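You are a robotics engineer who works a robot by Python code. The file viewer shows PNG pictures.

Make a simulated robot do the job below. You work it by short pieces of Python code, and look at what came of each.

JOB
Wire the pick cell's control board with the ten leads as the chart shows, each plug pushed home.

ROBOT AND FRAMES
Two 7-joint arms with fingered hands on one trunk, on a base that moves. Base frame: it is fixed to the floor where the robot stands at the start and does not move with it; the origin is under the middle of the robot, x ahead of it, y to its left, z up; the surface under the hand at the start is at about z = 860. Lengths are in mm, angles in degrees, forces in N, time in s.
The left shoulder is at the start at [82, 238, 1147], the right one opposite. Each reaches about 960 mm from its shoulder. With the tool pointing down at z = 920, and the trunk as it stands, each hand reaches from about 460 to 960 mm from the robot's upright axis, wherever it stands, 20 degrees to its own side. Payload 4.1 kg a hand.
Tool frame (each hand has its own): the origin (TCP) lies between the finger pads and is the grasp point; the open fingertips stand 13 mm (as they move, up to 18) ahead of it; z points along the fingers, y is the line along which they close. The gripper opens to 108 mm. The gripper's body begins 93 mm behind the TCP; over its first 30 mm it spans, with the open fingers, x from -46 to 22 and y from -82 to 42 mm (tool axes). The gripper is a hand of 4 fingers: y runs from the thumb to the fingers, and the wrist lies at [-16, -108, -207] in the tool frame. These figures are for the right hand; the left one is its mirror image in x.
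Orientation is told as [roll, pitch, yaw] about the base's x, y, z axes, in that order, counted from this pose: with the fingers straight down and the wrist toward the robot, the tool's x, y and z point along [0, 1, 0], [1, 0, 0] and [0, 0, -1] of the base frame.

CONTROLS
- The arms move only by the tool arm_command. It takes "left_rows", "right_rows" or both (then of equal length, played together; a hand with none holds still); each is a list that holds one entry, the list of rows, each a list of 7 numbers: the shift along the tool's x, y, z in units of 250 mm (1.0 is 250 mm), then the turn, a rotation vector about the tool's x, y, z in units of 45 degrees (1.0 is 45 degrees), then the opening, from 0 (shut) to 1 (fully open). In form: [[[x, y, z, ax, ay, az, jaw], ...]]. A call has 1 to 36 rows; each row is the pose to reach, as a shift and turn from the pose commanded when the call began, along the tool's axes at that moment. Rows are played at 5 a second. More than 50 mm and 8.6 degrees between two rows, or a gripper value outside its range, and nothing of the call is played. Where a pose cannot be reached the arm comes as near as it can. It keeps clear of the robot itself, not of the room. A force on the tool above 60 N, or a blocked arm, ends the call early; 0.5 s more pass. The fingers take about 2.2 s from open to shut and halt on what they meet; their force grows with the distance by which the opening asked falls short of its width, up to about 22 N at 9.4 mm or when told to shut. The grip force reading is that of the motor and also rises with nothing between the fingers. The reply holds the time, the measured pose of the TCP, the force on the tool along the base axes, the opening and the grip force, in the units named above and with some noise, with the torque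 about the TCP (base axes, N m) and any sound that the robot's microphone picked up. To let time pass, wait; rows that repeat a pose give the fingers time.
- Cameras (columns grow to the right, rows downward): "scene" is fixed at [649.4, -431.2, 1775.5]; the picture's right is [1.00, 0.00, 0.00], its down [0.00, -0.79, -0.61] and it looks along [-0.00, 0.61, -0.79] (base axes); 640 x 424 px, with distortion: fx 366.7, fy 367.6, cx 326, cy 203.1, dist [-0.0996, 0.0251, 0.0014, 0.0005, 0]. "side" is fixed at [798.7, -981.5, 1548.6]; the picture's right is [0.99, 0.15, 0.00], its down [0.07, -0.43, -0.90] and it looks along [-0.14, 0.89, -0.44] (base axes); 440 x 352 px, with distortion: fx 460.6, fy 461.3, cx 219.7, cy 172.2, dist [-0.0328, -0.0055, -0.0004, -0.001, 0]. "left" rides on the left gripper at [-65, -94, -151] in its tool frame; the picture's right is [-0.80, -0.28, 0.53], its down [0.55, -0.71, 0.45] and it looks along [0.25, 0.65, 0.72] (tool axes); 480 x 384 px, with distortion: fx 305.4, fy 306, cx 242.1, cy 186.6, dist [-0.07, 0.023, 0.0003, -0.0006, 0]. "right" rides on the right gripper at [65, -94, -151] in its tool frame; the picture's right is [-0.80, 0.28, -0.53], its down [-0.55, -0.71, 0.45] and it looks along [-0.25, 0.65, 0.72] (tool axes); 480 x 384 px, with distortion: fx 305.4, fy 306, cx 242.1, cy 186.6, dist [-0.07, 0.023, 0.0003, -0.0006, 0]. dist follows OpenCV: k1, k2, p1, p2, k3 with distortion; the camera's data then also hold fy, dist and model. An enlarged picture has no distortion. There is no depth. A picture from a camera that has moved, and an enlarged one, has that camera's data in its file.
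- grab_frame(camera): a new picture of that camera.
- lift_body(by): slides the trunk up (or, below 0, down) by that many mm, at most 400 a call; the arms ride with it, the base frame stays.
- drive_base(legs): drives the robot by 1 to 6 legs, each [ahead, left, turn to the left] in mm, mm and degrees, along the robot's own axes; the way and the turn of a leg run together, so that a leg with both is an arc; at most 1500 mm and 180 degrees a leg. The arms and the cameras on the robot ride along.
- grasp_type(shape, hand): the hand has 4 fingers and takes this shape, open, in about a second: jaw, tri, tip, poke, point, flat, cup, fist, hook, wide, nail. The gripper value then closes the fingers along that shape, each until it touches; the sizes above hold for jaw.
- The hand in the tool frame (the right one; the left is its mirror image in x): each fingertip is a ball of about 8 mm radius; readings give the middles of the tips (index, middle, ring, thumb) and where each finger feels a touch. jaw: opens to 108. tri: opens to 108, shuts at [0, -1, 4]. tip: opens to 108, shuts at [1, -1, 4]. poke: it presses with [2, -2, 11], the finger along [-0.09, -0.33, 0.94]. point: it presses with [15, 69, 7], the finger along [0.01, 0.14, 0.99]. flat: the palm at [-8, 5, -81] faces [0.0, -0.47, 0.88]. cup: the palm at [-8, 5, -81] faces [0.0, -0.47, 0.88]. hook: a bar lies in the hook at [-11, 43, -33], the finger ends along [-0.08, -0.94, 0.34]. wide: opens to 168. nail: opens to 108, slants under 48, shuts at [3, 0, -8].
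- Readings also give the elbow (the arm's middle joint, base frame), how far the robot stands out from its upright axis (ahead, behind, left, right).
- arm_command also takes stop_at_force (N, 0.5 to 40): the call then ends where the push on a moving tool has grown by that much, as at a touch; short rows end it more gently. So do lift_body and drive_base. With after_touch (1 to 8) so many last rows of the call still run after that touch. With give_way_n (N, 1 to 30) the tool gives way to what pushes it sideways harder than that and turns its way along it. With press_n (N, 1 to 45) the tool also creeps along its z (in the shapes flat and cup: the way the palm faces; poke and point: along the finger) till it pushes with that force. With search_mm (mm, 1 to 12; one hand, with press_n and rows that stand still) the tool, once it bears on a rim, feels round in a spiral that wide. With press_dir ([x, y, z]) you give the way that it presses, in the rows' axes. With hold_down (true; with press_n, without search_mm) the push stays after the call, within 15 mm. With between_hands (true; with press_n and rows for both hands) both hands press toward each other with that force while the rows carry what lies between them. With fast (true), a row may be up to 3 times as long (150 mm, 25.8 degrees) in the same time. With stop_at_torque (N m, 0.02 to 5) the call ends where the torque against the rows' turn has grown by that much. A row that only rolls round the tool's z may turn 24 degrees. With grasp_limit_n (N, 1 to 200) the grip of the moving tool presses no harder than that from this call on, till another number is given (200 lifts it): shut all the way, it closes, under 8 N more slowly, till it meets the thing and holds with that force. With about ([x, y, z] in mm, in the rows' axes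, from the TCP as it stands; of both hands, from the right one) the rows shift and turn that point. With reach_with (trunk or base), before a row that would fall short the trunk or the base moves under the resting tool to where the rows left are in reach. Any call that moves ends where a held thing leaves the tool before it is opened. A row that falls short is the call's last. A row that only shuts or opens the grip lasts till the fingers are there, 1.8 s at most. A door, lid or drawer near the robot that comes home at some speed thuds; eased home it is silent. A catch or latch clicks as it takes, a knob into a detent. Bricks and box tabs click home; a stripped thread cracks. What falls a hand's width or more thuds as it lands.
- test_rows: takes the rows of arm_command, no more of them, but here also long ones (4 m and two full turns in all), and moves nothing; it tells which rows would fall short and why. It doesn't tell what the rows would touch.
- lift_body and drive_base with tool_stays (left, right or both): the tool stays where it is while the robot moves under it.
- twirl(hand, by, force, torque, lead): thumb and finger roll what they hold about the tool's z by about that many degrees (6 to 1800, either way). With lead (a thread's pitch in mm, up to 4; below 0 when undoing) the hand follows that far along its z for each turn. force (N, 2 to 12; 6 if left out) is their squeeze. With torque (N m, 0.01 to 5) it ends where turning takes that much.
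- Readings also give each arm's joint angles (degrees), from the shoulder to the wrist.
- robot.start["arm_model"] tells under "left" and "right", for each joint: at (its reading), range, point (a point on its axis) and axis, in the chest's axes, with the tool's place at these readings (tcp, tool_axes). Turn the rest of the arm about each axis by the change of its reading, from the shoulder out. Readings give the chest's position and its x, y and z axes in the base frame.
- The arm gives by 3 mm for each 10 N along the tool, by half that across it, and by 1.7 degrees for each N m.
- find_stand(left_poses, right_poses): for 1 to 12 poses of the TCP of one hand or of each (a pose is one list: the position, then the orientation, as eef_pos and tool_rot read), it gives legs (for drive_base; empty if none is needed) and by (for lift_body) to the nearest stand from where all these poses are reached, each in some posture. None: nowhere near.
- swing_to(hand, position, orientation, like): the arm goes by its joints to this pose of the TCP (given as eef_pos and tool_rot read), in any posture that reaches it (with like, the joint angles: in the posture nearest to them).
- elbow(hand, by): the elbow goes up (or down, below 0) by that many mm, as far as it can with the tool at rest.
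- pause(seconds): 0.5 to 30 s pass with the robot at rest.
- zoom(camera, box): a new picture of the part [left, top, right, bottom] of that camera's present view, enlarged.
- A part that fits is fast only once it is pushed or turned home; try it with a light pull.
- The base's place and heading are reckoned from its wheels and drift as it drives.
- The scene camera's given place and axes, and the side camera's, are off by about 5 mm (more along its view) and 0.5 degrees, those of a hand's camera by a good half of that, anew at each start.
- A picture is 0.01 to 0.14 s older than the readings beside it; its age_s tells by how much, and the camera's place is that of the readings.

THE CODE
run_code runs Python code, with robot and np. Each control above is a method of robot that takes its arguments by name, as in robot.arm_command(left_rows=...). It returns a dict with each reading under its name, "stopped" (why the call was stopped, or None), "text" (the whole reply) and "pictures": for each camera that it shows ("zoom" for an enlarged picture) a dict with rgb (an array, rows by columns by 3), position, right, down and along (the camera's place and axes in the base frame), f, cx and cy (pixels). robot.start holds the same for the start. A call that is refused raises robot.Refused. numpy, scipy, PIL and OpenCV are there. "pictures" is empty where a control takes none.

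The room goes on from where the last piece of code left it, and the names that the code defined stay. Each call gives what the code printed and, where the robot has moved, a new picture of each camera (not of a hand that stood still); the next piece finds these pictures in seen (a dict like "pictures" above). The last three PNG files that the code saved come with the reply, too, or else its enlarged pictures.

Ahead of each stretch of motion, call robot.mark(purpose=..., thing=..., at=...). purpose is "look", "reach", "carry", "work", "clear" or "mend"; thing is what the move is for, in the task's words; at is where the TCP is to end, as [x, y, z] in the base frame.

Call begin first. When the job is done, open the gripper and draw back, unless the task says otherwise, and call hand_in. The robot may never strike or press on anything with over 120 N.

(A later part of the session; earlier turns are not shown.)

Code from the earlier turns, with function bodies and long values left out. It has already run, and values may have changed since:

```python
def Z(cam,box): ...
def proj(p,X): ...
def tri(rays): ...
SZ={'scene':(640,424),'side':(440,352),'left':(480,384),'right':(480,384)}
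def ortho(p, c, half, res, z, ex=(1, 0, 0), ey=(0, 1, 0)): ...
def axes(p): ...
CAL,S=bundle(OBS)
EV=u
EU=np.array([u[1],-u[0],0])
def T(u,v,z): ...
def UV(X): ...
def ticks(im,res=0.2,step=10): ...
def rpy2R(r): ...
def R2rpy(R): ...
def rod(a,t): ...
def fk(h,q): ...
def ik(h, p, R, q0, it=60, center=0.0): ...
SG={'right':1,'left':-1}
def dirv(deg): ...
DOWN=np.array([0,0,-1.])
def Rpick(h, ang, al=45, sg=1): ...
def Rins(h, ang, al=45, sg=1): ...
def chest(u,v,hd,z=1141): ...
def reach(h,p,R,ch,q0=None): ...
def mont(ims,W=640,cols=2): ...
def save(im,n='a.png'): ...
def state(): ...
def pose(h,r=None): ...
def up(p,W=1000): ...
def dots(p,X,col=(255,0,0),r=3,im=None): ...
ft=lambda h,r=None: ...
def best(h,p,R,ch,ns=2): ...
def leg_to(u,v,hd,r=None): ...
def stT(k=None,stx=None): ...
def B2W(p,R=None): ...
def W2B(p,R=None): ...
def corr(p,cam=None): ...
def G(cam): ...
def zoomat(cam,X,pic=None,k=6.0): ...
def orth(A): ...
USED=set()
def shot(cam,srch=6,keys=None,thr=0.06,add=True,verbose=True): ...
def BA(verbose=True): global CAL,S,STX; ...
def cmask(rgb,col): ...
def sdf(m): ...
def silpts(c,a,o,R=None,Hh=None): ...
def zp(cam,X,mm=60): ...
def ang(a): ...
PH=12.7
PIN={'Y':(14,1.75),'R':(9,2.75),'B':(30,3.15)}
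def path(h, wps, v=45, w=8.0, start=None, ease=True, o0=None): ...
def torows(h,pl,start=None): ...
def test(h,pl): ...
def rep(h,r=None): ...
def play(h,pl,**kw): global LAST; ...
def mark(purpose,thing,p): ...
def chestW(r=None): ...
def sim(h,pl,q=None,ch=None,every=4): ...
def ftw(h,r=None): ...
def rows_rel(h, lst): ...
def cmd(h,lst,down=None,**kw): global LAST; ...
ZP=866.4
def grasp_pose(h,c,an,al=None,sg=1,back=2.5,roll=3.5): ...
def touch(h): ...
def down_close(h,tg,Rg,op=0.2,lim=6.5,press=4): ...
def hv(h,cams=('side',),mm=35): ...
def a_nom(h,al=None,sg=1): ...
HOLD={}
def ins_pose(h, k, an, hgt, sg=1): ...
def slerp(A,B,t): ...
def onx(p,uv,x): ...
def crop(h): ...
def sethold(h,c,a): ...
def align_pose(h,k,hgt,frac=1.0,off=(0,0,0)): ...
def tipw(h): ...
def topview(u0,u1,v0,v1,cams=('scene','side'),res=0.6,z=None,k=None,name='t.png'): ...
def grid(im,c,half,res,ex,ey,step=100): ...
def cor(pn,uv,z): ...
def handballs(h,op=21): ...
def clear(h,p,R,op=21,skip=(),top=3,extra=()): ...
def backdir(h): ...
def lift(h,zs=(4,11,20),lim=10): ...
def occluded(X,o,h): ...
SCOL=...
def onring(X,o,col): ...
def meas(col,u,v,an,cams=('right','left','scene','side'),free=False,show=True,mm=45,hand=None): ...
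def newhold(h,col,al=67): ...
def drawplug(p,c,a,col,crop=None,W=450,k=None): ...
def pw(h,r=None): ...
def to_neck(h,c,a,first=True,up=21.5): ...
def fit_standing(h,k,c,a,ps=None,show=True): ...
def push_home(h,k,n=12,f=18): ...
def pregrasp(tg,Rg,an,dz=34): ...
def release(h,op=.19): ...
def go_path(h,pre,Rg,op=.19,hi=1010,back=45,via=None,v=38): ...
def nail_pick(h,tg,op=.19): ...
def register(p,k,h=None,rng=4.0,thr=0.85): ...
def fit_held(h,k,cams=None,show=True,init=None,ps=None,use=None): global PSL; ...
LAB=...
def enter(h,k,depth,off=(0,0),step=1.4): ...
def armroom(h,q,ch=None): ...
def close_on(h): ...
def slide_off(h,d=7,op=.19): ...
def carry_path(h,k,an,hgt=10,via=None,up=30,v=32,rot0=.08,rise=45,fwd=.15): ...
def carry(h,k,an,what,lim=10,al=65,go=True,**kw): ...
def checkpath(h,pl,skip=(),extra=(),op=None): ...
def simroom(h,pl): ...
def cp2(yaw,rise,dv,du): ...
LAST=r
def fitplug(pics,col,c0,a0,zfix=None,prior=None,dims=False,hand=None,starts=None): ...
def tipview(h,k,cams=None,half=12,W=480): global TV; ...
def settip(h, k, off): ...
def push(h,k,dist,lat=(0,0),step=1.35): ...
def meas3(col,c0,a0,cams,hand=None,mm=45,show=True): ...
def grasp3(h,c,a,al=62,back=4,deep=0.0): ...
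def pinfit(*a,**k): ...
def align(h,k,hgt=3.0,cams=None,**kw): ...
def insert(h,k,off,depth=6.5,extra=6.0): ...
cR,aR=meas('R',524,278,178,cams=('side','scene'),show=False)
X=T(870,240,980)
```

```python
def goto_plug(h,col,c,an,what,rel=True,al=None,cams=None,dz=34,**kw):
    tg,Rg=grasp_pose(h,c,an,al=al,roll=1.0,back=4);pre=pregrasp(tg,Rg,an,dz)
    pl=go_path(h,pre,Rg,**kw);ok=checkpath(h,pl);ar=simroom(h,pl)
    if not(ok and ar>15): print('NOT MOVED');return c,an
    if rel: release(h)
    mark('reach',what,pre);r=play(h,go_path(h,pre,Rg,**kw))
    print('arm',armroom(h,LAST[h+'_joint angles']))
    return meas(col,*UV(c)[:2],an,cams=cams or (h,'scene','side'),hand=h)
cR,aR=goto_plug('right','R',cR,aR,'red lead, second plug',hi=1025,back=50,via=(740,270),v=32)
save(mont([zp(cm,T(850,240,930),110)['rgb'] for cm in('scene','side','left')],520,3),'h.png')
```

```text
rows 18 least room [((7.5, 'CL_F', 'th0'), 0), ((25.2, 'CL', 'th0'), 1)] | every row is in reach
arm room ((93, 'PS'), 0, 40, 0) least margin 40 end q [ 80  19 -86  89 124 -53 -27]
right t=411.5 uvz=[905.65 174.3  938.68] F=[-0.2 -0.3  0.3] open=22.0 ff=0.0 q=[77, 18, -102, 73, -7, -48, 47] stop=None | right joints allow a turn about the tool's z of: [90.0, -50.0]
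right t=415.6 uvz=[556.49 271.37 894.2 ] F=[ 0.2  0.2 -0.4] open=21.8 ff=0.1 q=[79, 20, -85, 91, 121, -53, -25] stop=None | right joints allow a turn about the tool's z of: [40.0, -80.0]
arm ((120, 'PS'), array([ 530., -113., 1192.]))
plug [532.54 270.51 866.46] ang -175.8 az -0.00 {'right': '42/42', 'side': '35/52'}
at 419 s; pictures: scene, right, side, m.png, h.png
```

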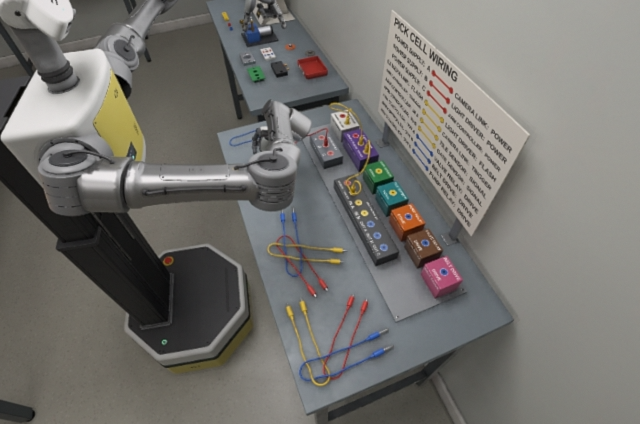

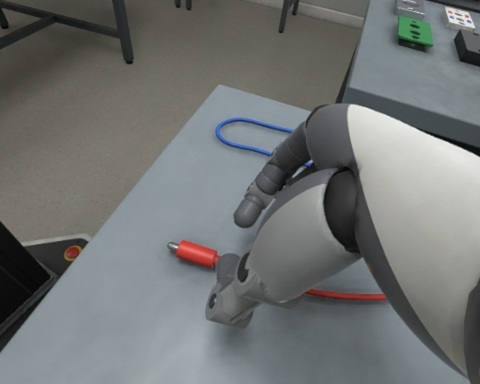

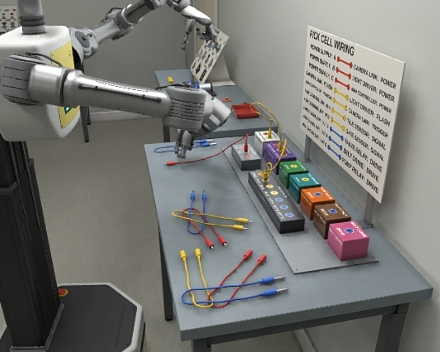

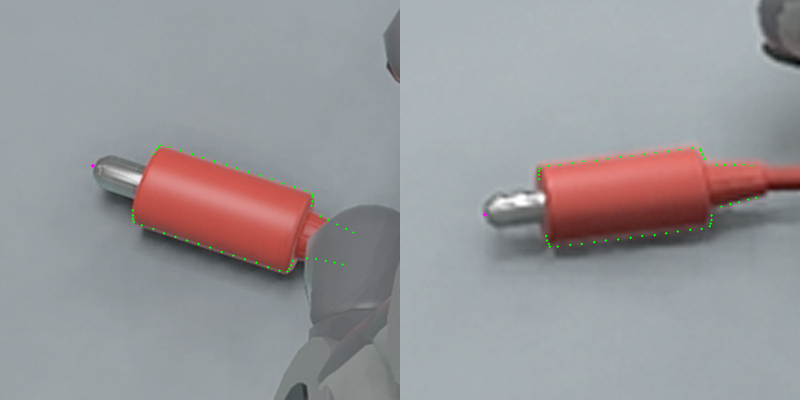

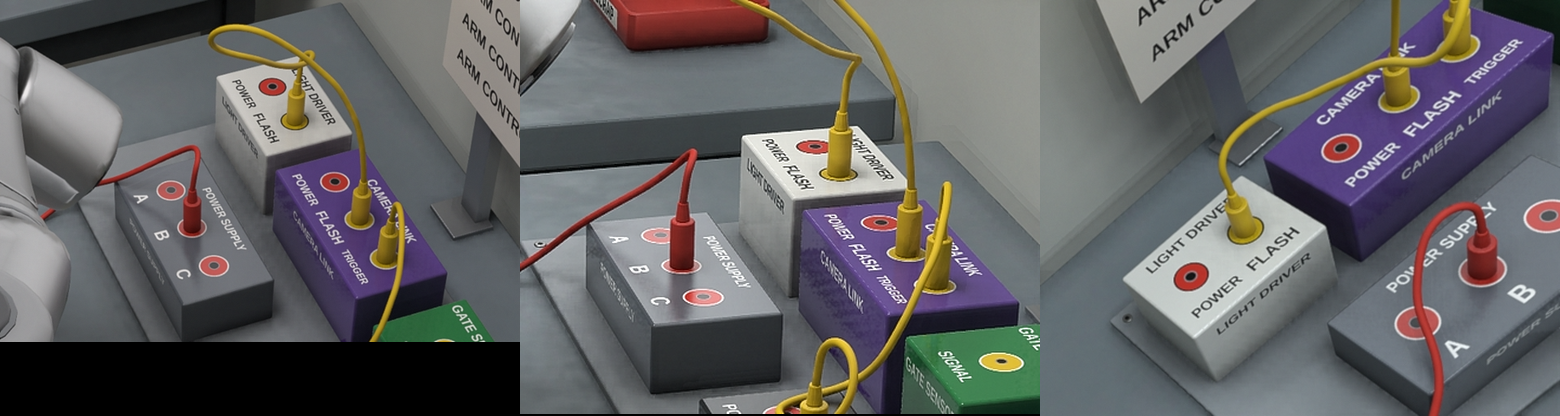

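```python
def pick(h,c,an,what,shift=0,al=None,da=0):
    tg,Rg=grasp_pose(h,c,an+da,al=al,roll=1.0,back=0);tg=tg-dirv(an)*4-Rg[:,1]*shift
    print('room',clear(h,tg,Rg));mark('reach',what,tg)
    p0,Rs=pw(h);op=.19
    pl=path(h,[(tg+[0,0,13]+(p0-tg)*[.1,.1,0],Rg,op),(tg+[0,0,3],Rg,op)],v=12,w=5,ease=False)
    r=play(h,pl);e=tg-pw(h)[0];print('err',UV(e));f=0.5 if np.hypot(e[0],e[1])>1.5 else 0
    r=cmd(h,[((e[0]*f,e[1]*f,min(e[2],0)*.5),op)]+[((e[0]*f,e[1]*f,min(e[2],0)*.8-.5),op)]*3,down=DOWN,press_n=3.5);touch(h);e=tg-pw(h)[0];print('err',UV(e))
    t=r.get(h+'_touch') or []
    if e[2]<-1.6 or any(x is not None and (abs(x[1])>25 or x[2]<-9) for x in t): print('NOT DOWN');return False
    return close_on(h)
if pick('right',cR,aR,'red lead, second plug'):
    c,a=carry('right','LD_P',-26,'red lead',via=(730,350),up=40,al=63)
```

```text
room [(4.7, 'table', 'th1'), (109.1, 'PS', 'wrist1'), (114.6, 'PS_Bn', 'wrist1')]
right t=421.2 uvz=[536.65 272.21 866.8 ] F=[-0.5  0.9 -0.3] open=21.8 ff=0.1 q=[77, 20, -88, 94, 118, -48, -24] stop=None | right joints allow a turn about the tool's z of: [30.0, -90.0]
err [-2.34 -1.37 -3.75]
right t=422.3 uvz=[535.12 271.31 860.2 ] F=[-0.2  0.6  2.3] open=21.7 ff=0.1 q=[77, 20, -89, 94, 118, -48, -24] stop=None | left_mean force: [-0.08, -0.45, 0.3] ; right_mean force: [-0.3, 0.23, 1.36] ; right_touch: [[-2.9, 14.2, 0.0], -, -, [-4.8, -13.1, -1.2]] ; right joints allow a turn about the tool's z of: [20.0, -90.0]
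tips [2.1, 17.7, -8.2] [0.1, -18.8, -8.3] touch [[-2.9, 14.2, 0.0], None, None, [-4.8, -13.1, -1.2]]
err [-0.8  -0.47  2.85]
right t=423.2 uvz=[535.49 271.7  859.7 ] F=[0.3 0.9 6.8] open=11.7 ff=1.7 q=[77, 20, -89, 94, 118, -48, -24] stop=None | right_touch: [[-2.1, 8.2, -1.9], -, -, [-2.4, -6.6, -2.7]] ; right joints allow a turn about the tool's z of: [20.0, -90.0]
tips [2.2, 12.9, -8.0] [0.9, -13.5, -8.8] touch [[-2.1, 8.2, -1.9], None, None, [-2.4, -6.6, -2.7]]
rows 15 least room [((13.8, 'LD_Fn', 'th1'), 14), ((21.4, 'LD_Fn', 'th1'), 13)] | every row is in reach
arm room ((100, 'PS'), 17, 21, 0) least margin 21 end q [  85   -2 -109   55    4  -44   50]
right t=427.6 uvz=[900.97 332.2  958.3 ] F=[-0.4 -0.8 -0.7] open=7.0 ff=3.7 q=[84, -2, -107, 56, 2, -46, 48] stop=None | right_touch: [[1.9, 5.7, -5.8], -, -, [0.7, -6.1, -7.5]] ; right joints allow a turn about the tool's z of: [50.0, -40.0]
tips [2.6, 10.8, -8.0] [2.3, -11.8, -9.8] touch [[1.9, 5.7, -5.8], None, None, [0.7, -6.1, -7.5]]
reg [-0.2  0.9 -0.5] 0.07 held c [ 3.25 -2.19 -2.37] al 63.7 ay -1.3 tilt uv [0.49 2.97] ['21/29', '11/33', '32/39'] ['right -0.3(50)', 'side 0.9(11)'] TIP [-1.37  4.02  6.96]
at 429 s; pictures: scene, right, side, m.png
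```

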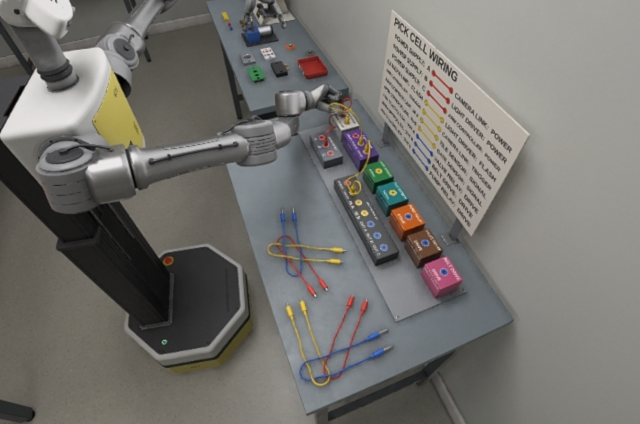

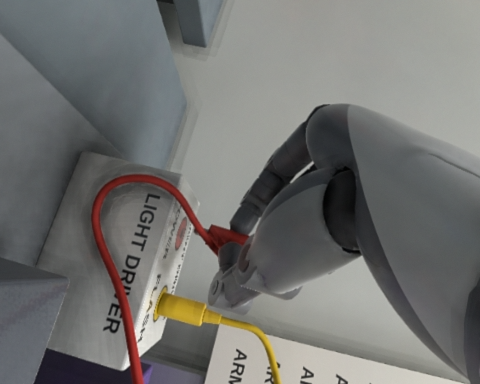

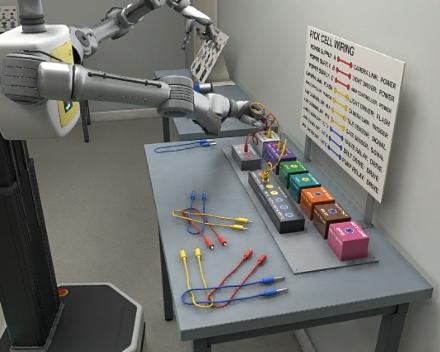

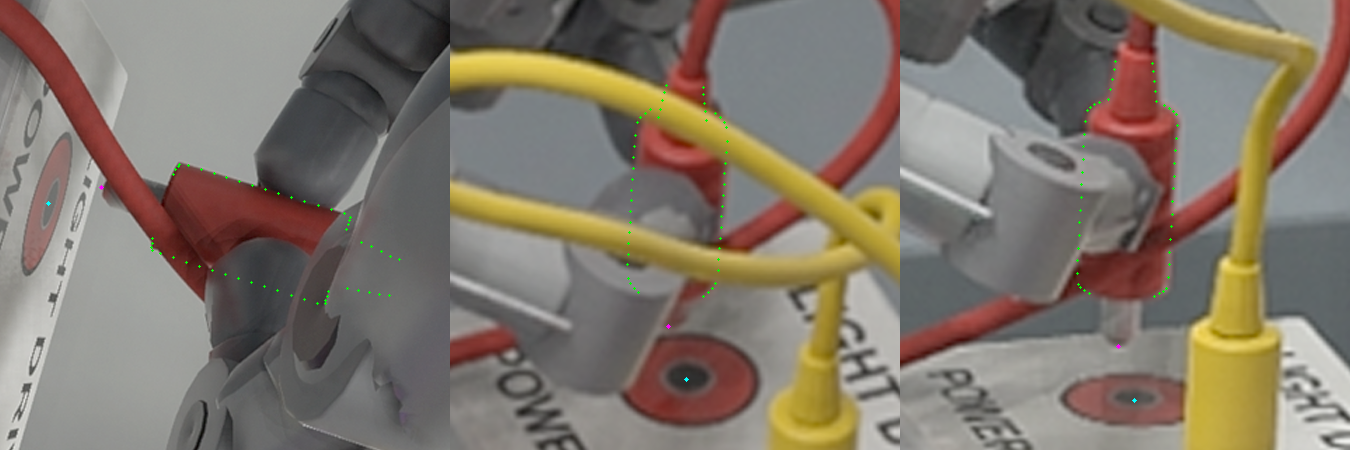

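```python
c,a=align('right','LD_P',3.0)
```

```text
right t=432.6 uvz=[902.55 328.83 954.31] F=[-0.5 -0.2 -0.7] open=7.4 ff=4.5 q=[84, -2, -108, 56, 5, -45, 45] stop=None | right_touch: [[1.8, 6.4, -6.2], -, -, [1.4, -6.0, -6.9]] ; right joints allow a turn about the tool's z of: [50.0, -40.0]
tips [2.6, 11.9, -8.4] [2.3, -11.8, -9.8] touch [[1.8, 6.4, -6.2], None, None, [1.4, -6.0, -6.9]]
reg [-0.4  3.9 -0.1] 0.81 held c [ 3.96 -1.05 -1.25] al 65.5 ay 0.4 tilt uv [-0.76  2.23] ['14/30', '11/35', '35/41'] ['right -1.1(8)', 'side 0.6(0)'] TIP [0.78 3.04 2.74]
right right= [ 0.07 -1.    0.  ] up= [0.21 0.01 0.98] px/mm 15.0
side right= [ 0.95 -0.32 -0.  ] up= [0.11 0.34 0.93] px/mm 15.0
scene right= [ 0.91 -0.42  0.  ] up= [0.26 0.57 0.78] px/mm 15.0
at 438 s; pictures: scene, right, side, m.png
```

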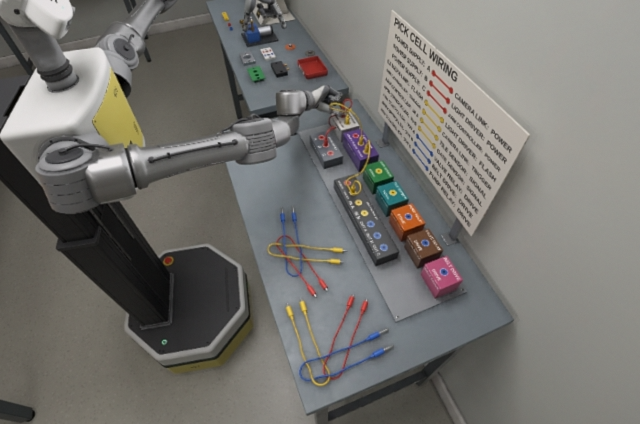

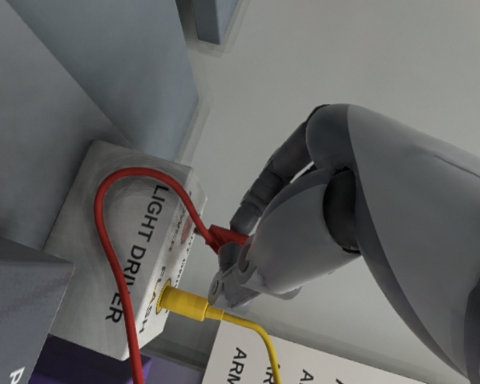

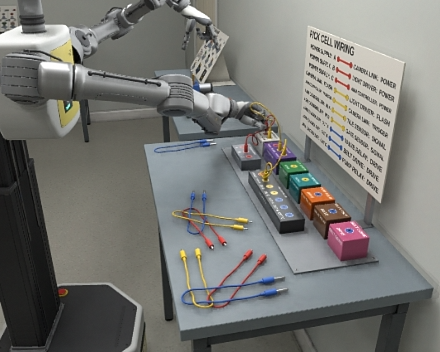

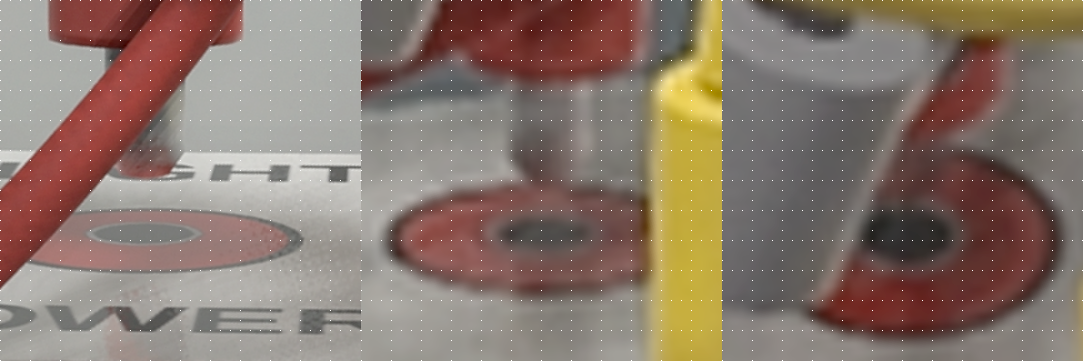

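```python
_reg=register
def register(p,k,h=None,rng=4.0,thr=0.45): return _reg(p,k,h,rng,thr)
ok=insert('right','LD_P',(0.4,-0.1,3.6))
```

```text
right t=440.1 uvz=[901.84 328.92 948.93] F=[-0.5  1.2  5. ] open=7.4 ff=9.3 q=[83, -3, -108, 54, 4, -45, 45] stop=None | right_touch: [[1.7, 6.1, -5.7], -, -, [-0.4, -4.7, -6.0]] ; right joints allow a turn about the tool's z of: [50.0, -40.0]
tips [3.3, 11.0, -7.9] [1.5, -10.9, -9.3] touch [[1.7, 6.1, -5.7], None, None, [-0.4, -4.7, -6.0]]
reg None 0.64 held c [ 3.96 -1.72 -1.04] al 67.9 ay -0.3 tilt uv [-3.06  2.79] ['15/30', '15/30', '33/40'] ['right -0.8(0)', 'side 0.4(0)'] TIP [-0.73 -0.3  -3.07]
room [(9.0, 'LD', 'th0'), (9.8, 'LD_F', 'th1'), (13.3, 'LD_Fn', 'th1')]
right t=444.6 uvz=[902.53 329.62 941.13] F=[-0.4 -0.9 16.4] open=5.8 ff=22.2 q=[82, -4, -108, 52, 3, -44, 46] stop=None | right_touch: [[2.7, 6.3, -4.5], -, -, [0.1, -5.8, -3.9]] ; right joints allow a turn about the tool's z of: [40.0, -40.0] ; heard: snap
tips [3.7, 10.7, -8.0] [1.5, -10.9, -9.3] touch [[2.7, 6.3, -4.5], None, None, [0.1, -5.8, -3.9]]
right right= [ 0.08 -1.    0.  ] up= [0.12 0.01 0.99] px/mm 12.5
side right= [ 0.95 -0.32 -0.  ] up= [0.11 0.34 0.93] px/mm 12.5
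HOME
at 446 s; pictures: scene, right, side, m.png
```

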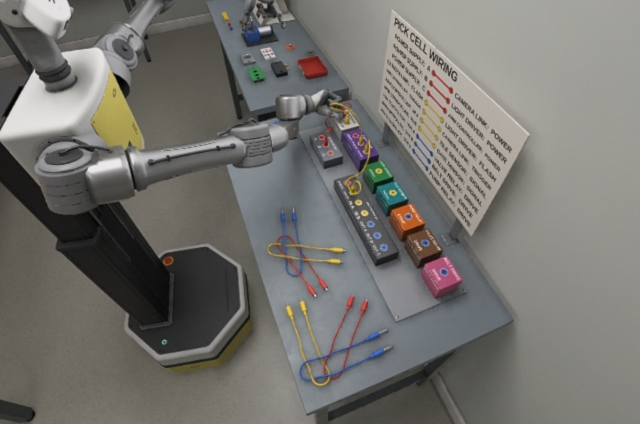

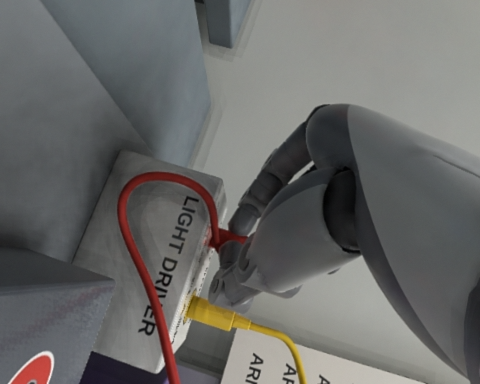

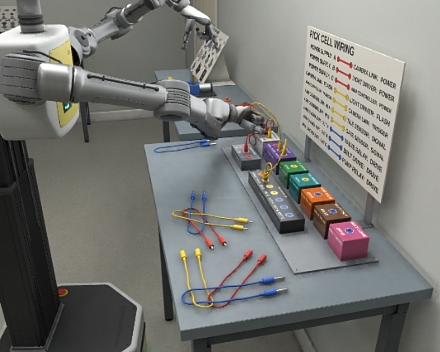

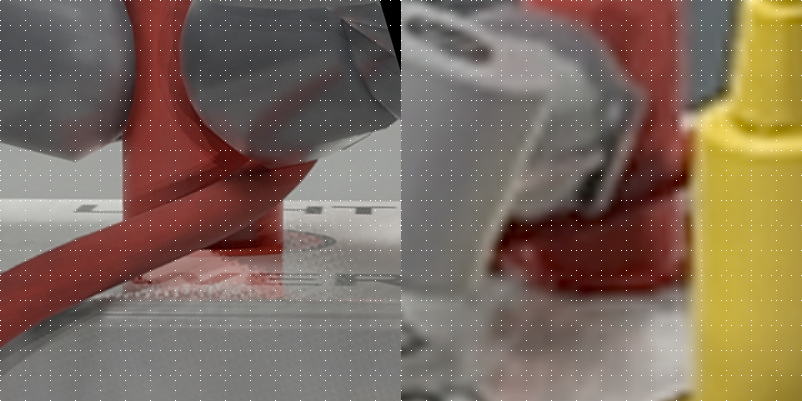

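```python
def topzoom(u0,u1,v0,v1,cam='scene',res=0.25,z=863,n=2):
    cT=T((u0+u1)/2,(v0+v1)/2,z);half=((v1-v0)/2,(u1-u0)/2);g=G(cam);acc=None;W,H=SZ[cam]
    vs=np.linspace(v0,v1,n+1)
    for i in range(n):
        uv=proj(g,[T(u,v,z) for u in(u0,u1) for v in(vs[i],vs[i+1])]);l,t=np.maximum(uv.min(0)-1,0);r_,b=np.minimum(uv.max(0)+1,[W,H])
        p=corr(Z(cam,[l,t,r_,b]));im=ortho(p,cT,half,res,z,-EV,EU);q=dict(p);q['rgb']=np.full_like(p['rgb'],255);m=ortho(q,cT,half,res,z,-EV,EU)[...,0]>254
        if acc is None: acc=im*0
        acc[m]=im[m]
    return grid(acc,cT,half,res,-EV,EU,50)
save(topzoom(480,720,-270,70,res=0.26,n=3),'t.png')
```

```text
at 451 s; pictures: t.png
```

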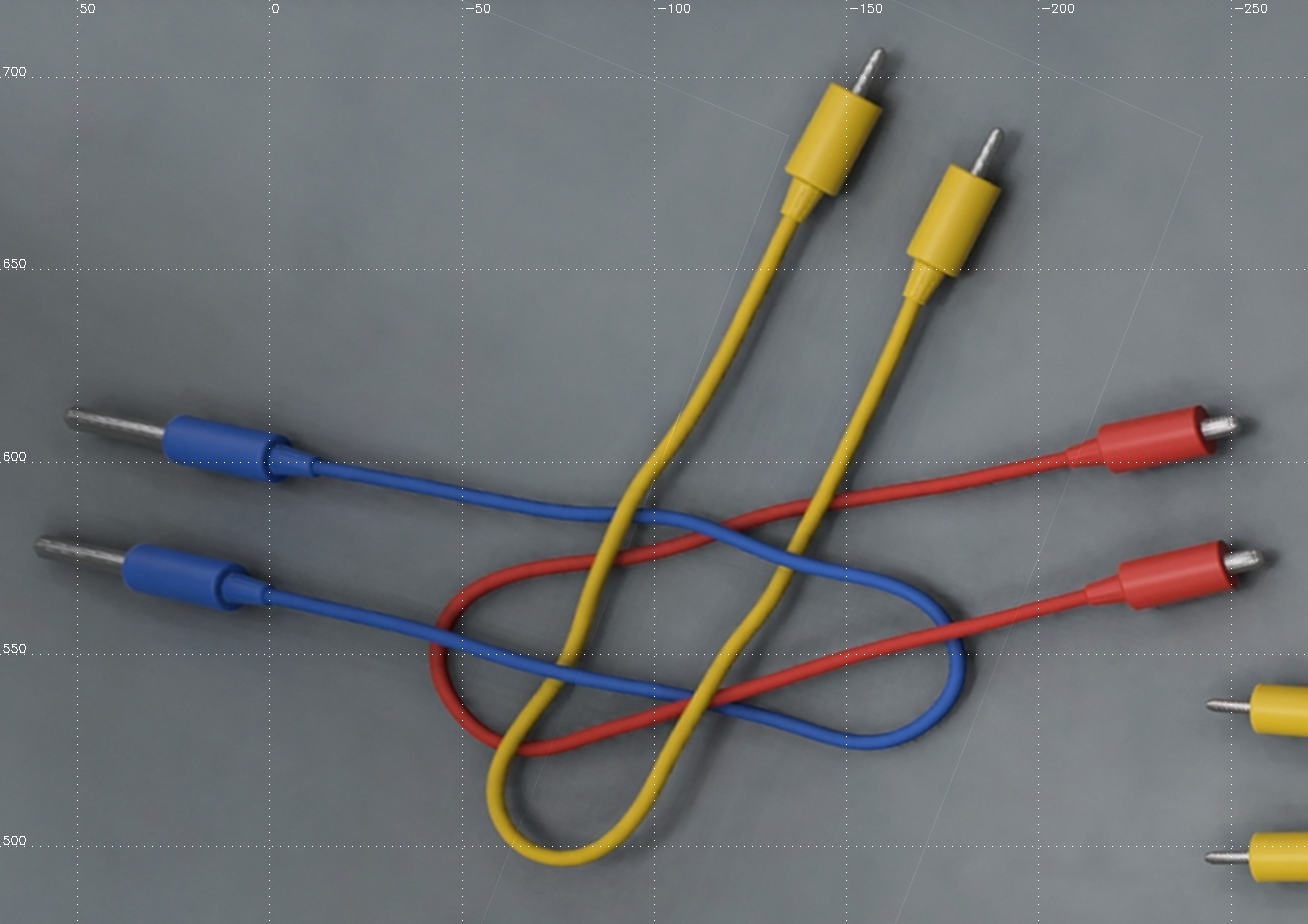

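```python
save(topzoom(455,730,-490,-230,res=0.27,n=2),'t.png')
PK={'B1':(688,410,-25),'B2':(572,24,78),'Y3':(663,-178,-28),'R2':(572,-235,-79),'R3':(655,-305,45),'B3':(670,-410,28),'B3L':(670,-452,-25),'Y4':(498,-273,88)}
HP={'B1':'left','B2':'right','Y3':'left','R2':'left','R3':'right','B3':'right','B3L':'left','Y4':'right'}
for st in [(120,50,0,1246),(120,-50,0,1246),(120,-150,0,1246),(110,-100,-12,1246),(110,-100,12,1246),(110,-200,0,1246)]:
    ch=chest(*st);print('stand',st,{k:int(best(HP[k],T(u,v,863),Rpick(HP[k],a,62),ch)[0]) for k,(u,v,a) in PK.items()})
    for h in('right','left'):
        print('   ',h,{k:int(best(h,S[k]+[0,0,15],Rins(h,-15*SG[h],63),ch,1)[0]) for k in('PS_A','CL_P','PS_C','AC_P','GATE','TILE','IN_B','OUT_C','PUMP','VALVE','BELT')})
```

```text
stand (120, 50, 0, 1246) {'B1': 25, 'B2': 13, 'Y3': 3, 'R2': 16, 'R3': 18, 'B3': 26, 'B3L': -1, 'Y4': 6}
    right {'PS_A': 27, 'CL_P': 32, 'PS_C': 39, 'AC_P': 41, 'GATE': 56, 'TILE': 54, 'IN_B': 36, 'OUT_C': 39, 'PUMP': 54, 'VALVE': 59, 'BELT': 67}
    left {'PS_A': 33, 'CL_P': 50, 'PS_C': 34, 'AC_P': 41, 'GATE': 50, 'TILE': 39, 'IN_B': 37, 'OUT_C': 20, 'PUMP': 26, 'VALVE': 6, 'BELT': -1}
stand (120, -50, 0, 1246) {'B1': 28, 'B2': 23, 'Y3': -1, 'R2': 24, 'R3': 17, 'B3': 22, 'B3L': -1, 'Y4': 4}
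    right {'PS_A': 10, 'CL_P': 14, 'PS_C': 24, 'AC_P': 45, 'GATE': 43, 'TILE': 55, 'IN_B': 39, 'OUT_C': 36, 'PUMP': 54, 'VALVE': 54, 'BELT': 59}
    left {'PS_A': 36, 'CL_P': 50, 'PS_C': 33, 'AC_P': 35, 'GATE': 53, 'TILE': 50, 'IN_B': 44, 'OUT_C': 34, 'PUMP': 39, 'VALVE': 26, 'BELT': 7}
stand (120, -150, 0, 1246) {'B1': 37, 'B2': 23, 'Y3': -1, 'R2': 24, 'R3': 20, 'B3': 22, 'B3L': -1, 'Y4': 3}
    right {'PS_A': -1, 'CL_P': -1, 'PS_C': 6, 'AC_P': 31, 'GATE': 28, 'TILE': 42, 'IN_B': 47, 'OUT_C': 38, 'PUMP': 55, 'VALVE': 54, 'BELT': 54}
    left {'PS_A': 41, 'CL_P': 53, 'PS_C': 36, 'AC_P': 33, 'GATE': 50, 'TILE': 52, 'IN_B': 36, 'OUT_C': 45, 'PUMP': 51, 'VALVE': 40, 'BELT': 27}
stand (110, -100, -12, 1246) {'B1': 29, 'B2': 28, 'Y3': -1, 'R2': 24, 'R3': 26, 'B3': 25, 'B3L': -1, 'Y4': 6}
    right {'PS_A': -1, 'CL_P': -1, 'PS_C': -1, 'AC_P': 24, 'GATE': 17, 'TILE': 32, 'IN_B': 41, 'OUT_C': 48, 'PUMP': 44, 'VALVE': 54, 'BELT': 62}
    left {'PS_A': 35, 'CL_P': 46, 'PS_C': 31, 'AC_P': 28, 'GATE': 43, 'TILE': 46, 'IN_B': 32, 'OUT_C': 43, 'PUMP': 53, 'VALVE': 48, 'BELT': 36}
stand (110, -100, 12, 1246) {'B1': 41, 'B2': 23, 'Y3': 8, 'R2': 27, 'R3': 14, 'B3': 17, 'B3L': -1, 'Y4': -1}
    right {'PS_A': 17, 'CL_P': 23, 'PS_C': 32, 'AC_P': 47, 'GATE': 52, 'TILE': 53, 'IN_B': 35, 'OUT_C': 30, 'PUMP': 47, 'VALVE': 46, 'BELT': 50}
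    left {'PS_A': 47, 'CL_P': 64, 'PS_C': 44, 'AC_P': 44, 'GATE': 50, 'TILE': 41, 'IN_B': 41, 'OUT_C': 27, 'PUMP': 30, 'VALVE': 16, 'BELT': -1}
stand (110, -200, 0, 1246) {'B1': 44, 'B2': 23, 'Y3': -1, 'R2': 20, 'R3': 22, 'B3': 19, 'B3L': 3, 'Y4': 3}
    right {'PS_A': -1, 'CL_P': -1, 'PS_C': -1, 'AC_P': 23, 'GATE': 18, 'TILE': 35, 'IN_B': 42, 'OUT_C': 42, 'PUMP': 48, 'VALVE': 58, 'BELT': 56}
    left {'PS_A': 46, 'CL_P': 58, 'PS_C': 40, 'AC_P': 35, 'GATE': 52, 'TILE': 53, 'IN_B': 36, 'OUT_C': 43, 'PUMP': 56, 'VALVE': 45, 'BELT': 34}
at 454 s; pictures: t.png
```

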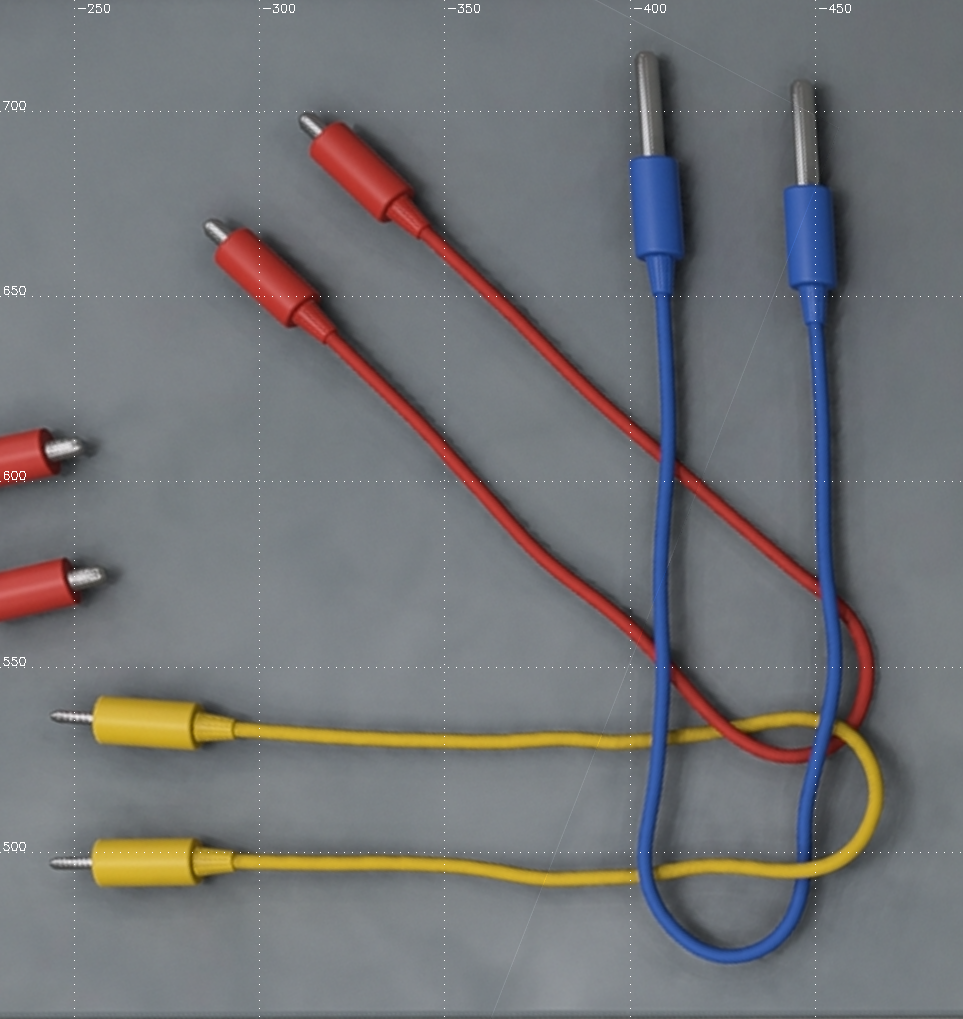

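```python
names=['release','go_path','pregrasp','grasp_pose','goto_plug','meas','pick','slide_off','close_on','carry','newhold','ins_pose','fit_held','align','tipview','settip','insert','push','to_neck','fit_standing','push_home','leg_to','best','Rpick','Rins','checkpath','simroom','armroom','sim','path','play','cmd','clear','backdir','shot','BA','pw','pose','mark','topview','topzoom','test','rep','touch','hv','crop']
print(LAST['text'])
topview(440,1030,-520,520,cams=('scene',),res=0.8)
```

```text
t: 444.6
left_eef_pos: [459.4, 711.3, 1220.3]
left_tool_rot: [-0.2, 0.1, 11.4]
left_ft_force: [-0.7, 0.3, 0.2]
left_torque: [-0.02, 0.0, 0.02]
left_opening: 100.4
left_finger_force: 0.0
left_shape: tip
left_fingertips: [[-0.6, 60.9, 2.7], [8.6, -3.6, -49.9], [27.2, -8.1, -60.4], [6.5, -60.3, 2.4]]
left_joint angles: [34.1, 87.7, -3.9, 133.7, 80.3, -88.3, 53.4]
left_elbow: [80.1, 861.5, 1277.6]
right_eef_pos: [721.7, 632.0, 940.4]
right_tool_rot: [-64.1, -1.4, 85.3]
right_ft_force: [-0.4, -0.9, 16.4]
right_torque: [-0.02, 0.08, 0.01]
right_opening: 5.8
right_finger_force: 22.2
right_shape: nail
right_fingertips: [[3.7, 10.7, -8.0], [-9.2, -3.4, -63.8], [-26.6, -4.9, -70.6], [1.5, -10.9, -9.3]]
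right_touch: [[2.7, 6.3, -4.5], -, -, [0.1, -5.8, -3.9]]
right_joint angles: [81.8, -4.2, -108.2, 51.8, 3.0, -44.1, 45.5]
right_elbow: [465.7, 223.8, 1161.0]
right joints allow a turn about the tool's z of: [40.0, -40.0]
trunk travel left (down, up): [-759.0, 181.0]
robot x, y, heading: [23.6, 231.8, 11.6]
stands out: [767.0, 289.0, 685.0, 319.0]
chest position: [27.1, 231.8, 1252.4]
chest axes: [[0.9804, 0.1972, -0.0016], [-0.1972, 0.9804, -0.0018], [0.0012, 0.0021, 1.0]]
heard: snap
at 457 s; pictures: t.png
```

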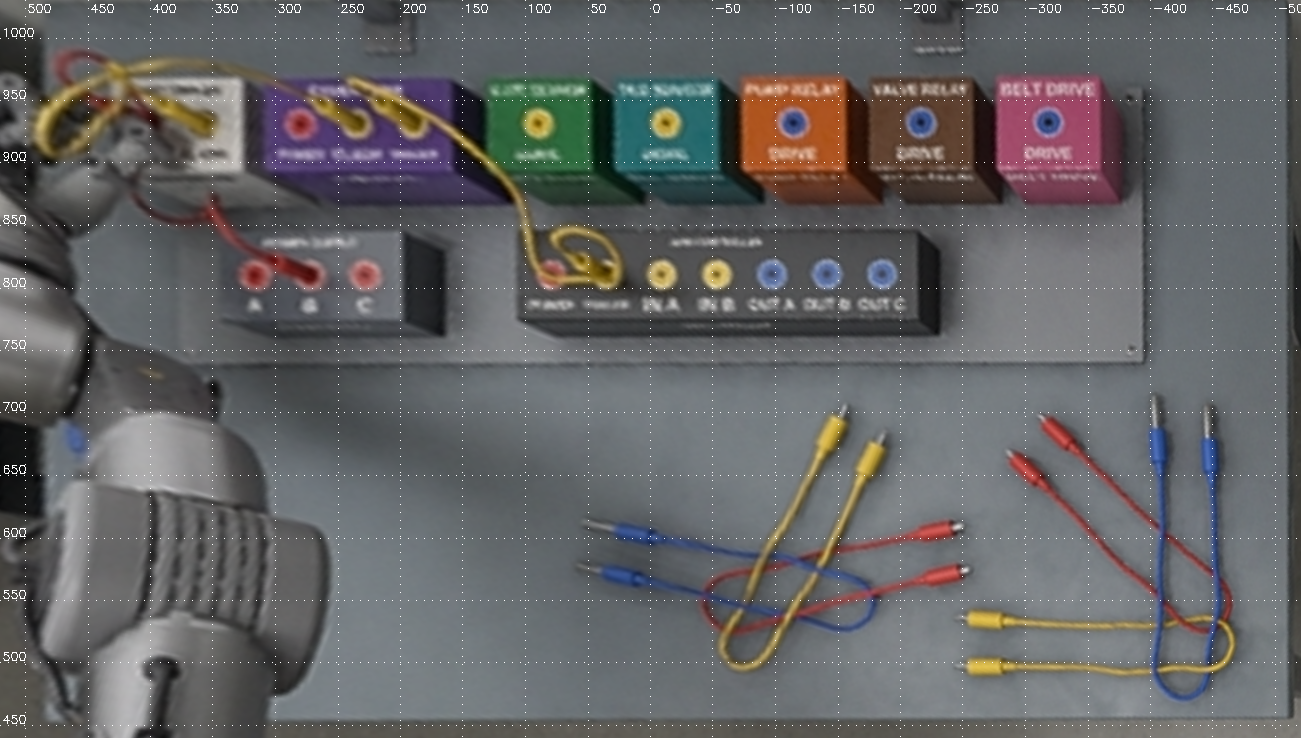

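```python
X=T(880,290,975)
ps=[zp(c,X,130) for c in ('scene','side','left')]+[G('right')]
save(mont([p['rgb'] for p in ps if p is not None],640,2),'a.png')
for nm,h,p,R in [('B1 %d'%a,'right',*grasp_pose('right',T(688,410,ZP),a,roll=1,back=4)) for a in (2,15,27)]:
    print(nm,round(best(h,p,R,chestW())[0]))
newhold('right','B',65)
for k in ['OUT_A','OUT_B','OUT_C','PUMP','VALVE','BELT']:
    print(k,[(a,round(best('right',*ins_pose('right',k,a,5),chestW())[0])) for a in (-45,-30,-15,0,15)])
```

```text
B1 2 -1
B1 15 -1
B1 27 3
OUT_A [(-45, 42), (-30, 45), (-15, 53), (0, 60), (15, 68)]
OUT_B [(-45, 44), (-30, 48), (-15, 56), (0, 62), (15, 69)]
OUT_C [(-45, 46), (-30, 52), (-15, 60), (0, 67), (15, 63)]
PUMP [(-45, 63), (-30, 67), (-15, 68), (0, 59), (15, 41)]
VALVE [(-45, 68), (-30, 67), (-15, 68), (0, 44), (15, 14)]
BELT [(-45, 67), (-30, 68), (-15, 49), (0, 17), (15, -1)]
at 460 s; pictures: a.png
```

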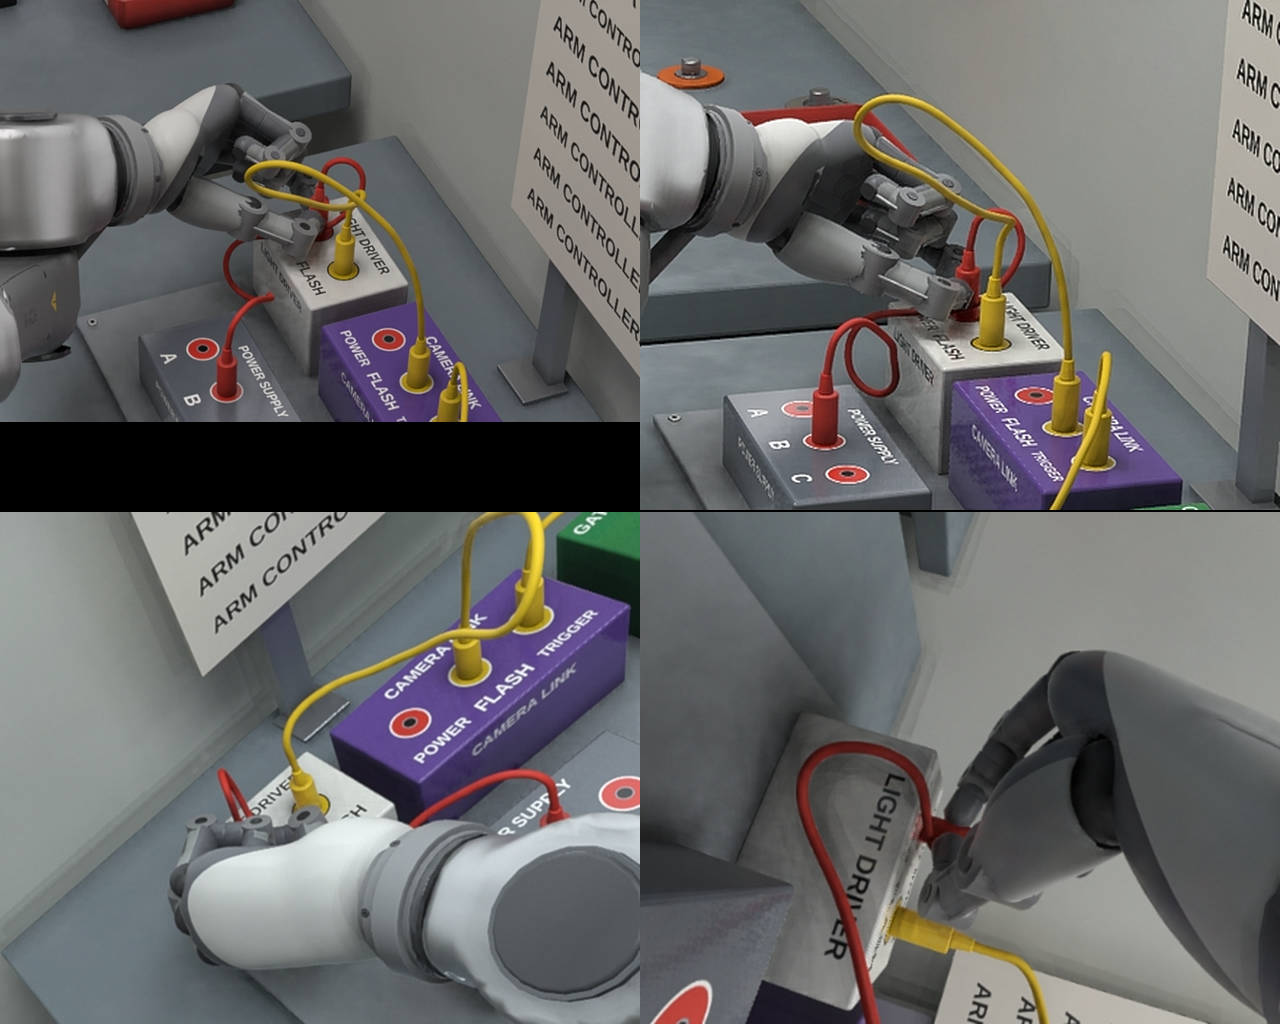

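```python
import time
t0=time.time()
def mg_pick(h,u,v,angs,ch):
    return max((round(best(h,*grasp_pose(h,T(u,v,ZP),a,roll=1,back=4),ch)[0]),a) for a in angs)
def mg_ins(h,k,angs,ch):
    old=HOLD.get(h);newhold(h,SCOL[k],65);o=[round(best(h,*ins_pose(h,k,a,5),ch)[0]) for a in angs]
    if old: HOLD[h]=old
    return o
for st in [(110,-50,0),(60,-50,0),(60,-100,0),(60,-100,8),(20,-80,0)]:
    ch=chest(*st,1246)
    print(st,'B2',mg_pick('right',571,23,(78,),ch),'Y3L',mg_pick('left',683,-147,(-28,-50),ch),'Y3R',mg_pick('right',663,-178,(-28,-5),ch),'R2',mg_pick('left',605,-229,(-79,),ch),mg_pick('left',570,-234,(-79,),ch),
      'B1',mg_pick('left',686,448,(2,-20),ch),mg_pick('left',688,410,(2,-20),ch),'B3',mg_pick('right',666,-448,(2,22),ch),mg_pick('right',674,-407,(2,22),ch),'R3',mg_pick('right',683,-327,(45,),ch),'Y4',mg_pick('right',535,-269,(88,105),ch),mg_pick('right',497,-269,(88,105),ch))
    print('    R:',{k:mg_ins('right',k,(-27,0),ch) for k in('AC_P','IN_B','OUT_C','GATE','PUMP','BELT')})
    print('    L:',{k:mg_ins('left',k,(27,0),ch) for k in('PS_A','CL_P','PS_C','IN_A','OUT_A','TILE','VALVE')},round(time.time()-t0))
```

```text
(110, -50, 0) B2 (23, 78) Y3L (19, -50) Y3R (-1, -5) R2 (29, -79) (25, -79) B1 (33, -20) (31, -20) B3 (25, 22) (24, 22) R3 (22, 45) Y4 (8, 105) (7, 105)
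    R: {'AC_P': [40, 52], 'IN_B': [43, 45], 'OUT_C': [34, 43], 'GATE': [39, 49], 'PUMP': [54, 62], 'BELT': [55, 68]}
    L: {'PS_A': [41, 54], 'CL_P': [56, 67], 'PS_C': [37, 49], 'IN_A': [44, 45], 'OUT_A': [42, 48], 'TILE': [50, 58], 'VALVE': [23, 35]} 1
(60, -50, 0) B2 (28, 78) Y3L (23, -50) Y3R (-1, -5) R2 (32, -79) (30, -79) B1 (39, -20) (37, -20) B3 (30, 22) (26, 22) R3 (29, 45) Y4 (14, 105) (9, 105)
    R: {'AC_P': [39, 50], 'IN_B': [51, 56], 'OUT_C': [43, 54], 'GATE': [35, 43], 'PUMP': [60, 63], 'BELT': [67, 62]}
    L: {'PS_A': [50, 62], 'CL_P': [68, 68], 'PS_C': [46, 57], 'IN_A': [52, 56], 'OUT_A': [43, 54], 'TILE': [46, 52], 'VALVE': [16, 28]} 2
(60, -100, 0) B2 (30, 78) Y3L (24, -50) Y3R (-1, -5) R2 (35, -79) (31, -79) B1 (44, -20) (40, -20) B3 (25, 22) (22, 22) R3 (30, 45) Y4 (13, 105) (8, 105)
    R: {'AC_P': [32, 44], 'IN_B': [50, 57], 'OUT_C': [45, 53], 'GATE': [26, 36], 'PUMP': [54, 59], 'BELT': [65, 65]}
    L: {'PS_A': [55, 66], 'CL_P': [70, 61], 'PS_C': [48, 60], 'IN_A': [49, 54], 'OUT_A': [50, 55], 'TILE': [53, 57], 'VALVE': [27, 37]} 3
(60, -100, 8) B2 (27, 78) Y3L (26, -50) Y3R (-1, -5) R2 (32, -79) (32, -79) B1 (48, -20) (45, -20) B3 (26, 22) (23, 22) R3 (25, 45) Y4 (10, 105) (7, 105)
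    R: {'AC_P': [42, 54], 'IN_B': [49, 50], 'OUT_C': [38, 47], 'GATE': [39, 49], 'PUMP': [60, 67], 'BELT': [57, 71]}
    L: {'PS_A': [60, 71], 'CL_P': [63, 54], 'PS_C': [54, 65], 'IN_A': [50, 58], 'OUT_A': [40, 50], 'TILE': [41, 45], 'VALVE': [11, 21]} 5
(20, -80, 0) B2 (35, 78) Y3L (27, -50) Y3R (-1, -5) R2 (37, -79) (35, -79) B1 (48, -20) (45, -20) B3 (29, 22) (26, 22) R3 (36, 45) Y4 (19, 105) (13, 105)
    R: {'AC_P': [33, 44], 'IN_B': [51, 59], 'OUT_C': [52, 62], 'GATE': [23, 31], 'PUMP': [53, 56], 'BELT': [66, 55]}
    L: {'PS_A': [61, 70], 'CL_P': [64, 56], 'PS_C': [55, 66], 'IN_A': [56, 63], 'OUT_A': [46, 55], 'TILE': [46, 50], 'VALVE': [12, 24]} 6
at 460 s; pictures: none, as the robot has not moved
```

```python
h='right';p0,Rs=pw(h)
Rb=grasp_pose(h,T(571,23,ZP),68,roll=1,back=4)[1]
pl=path(h,[(p0+backdir(h)*55+[0,0,24],Rs,.19),(T(770,345,1025),slerp(Rs,Rb,.08),.19),(T(705,290,1060),slerp(Rs,Rb,.3),.19)],v=38,w=8,o0=.19)
ok=checkpath(h,pl[2:]);ar=simroom(h,pl)
if ok and ar>15:
    release(h);p0,Rs=pw(h)
    mark('clear','seated red plug',T(705,290,1060))
    r=play(h,path(h,[(p0+backdir(h)*55+[0,0,20],Rs,.19),(T(770,345,1025),slerp(Rs,Rb,.08),.19),(T(705,290,1060),slerp(Rs,Rb,.3),.19)],v=38,w=8,o0=.19))
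    ps=[zp(c,T(850,290,975),130) for c in ('scene','side')]
    save(mont([p['rgb'] for p in ps if p is not None],640,2),'a.png')
    print(leg_to(50,-80,0))
```

```text
rows 8 least room [((57.5, 'LD', 'idx0'), 0), ((88.0, 'LD', 'idx0'), 1)] | every row is in reach
arm room ((97, 'PS'), 0, 19, 0) least margin 19 end q [ 81  12 -87 109  12 -92  60]
right t=463.9 uvz=[902.92 329.79 941.03] F=[-0.3 -0.1 -0.3] open=22.5 ff=0.0 q=[82, -4, -108, 53, 3, -44, 45] stop=None | right joints allow a turn about the tool's z of: [40.0, -40.0]
right t=466.9 uvz=[ 703.22  287.88 1061.  ] F=[0.  0.4 0. ] open=21.6 ff=0.0 q=[80, 12, -85, 110, 12, -94, 58] stop=None | right joints allow a turn about the tool's z of: [40.0, -180.0]
[-31.89947436946711, -291.4201000317605, 9.816174217805072]
at 468 s; pictures: scene, right, side, a.png
```

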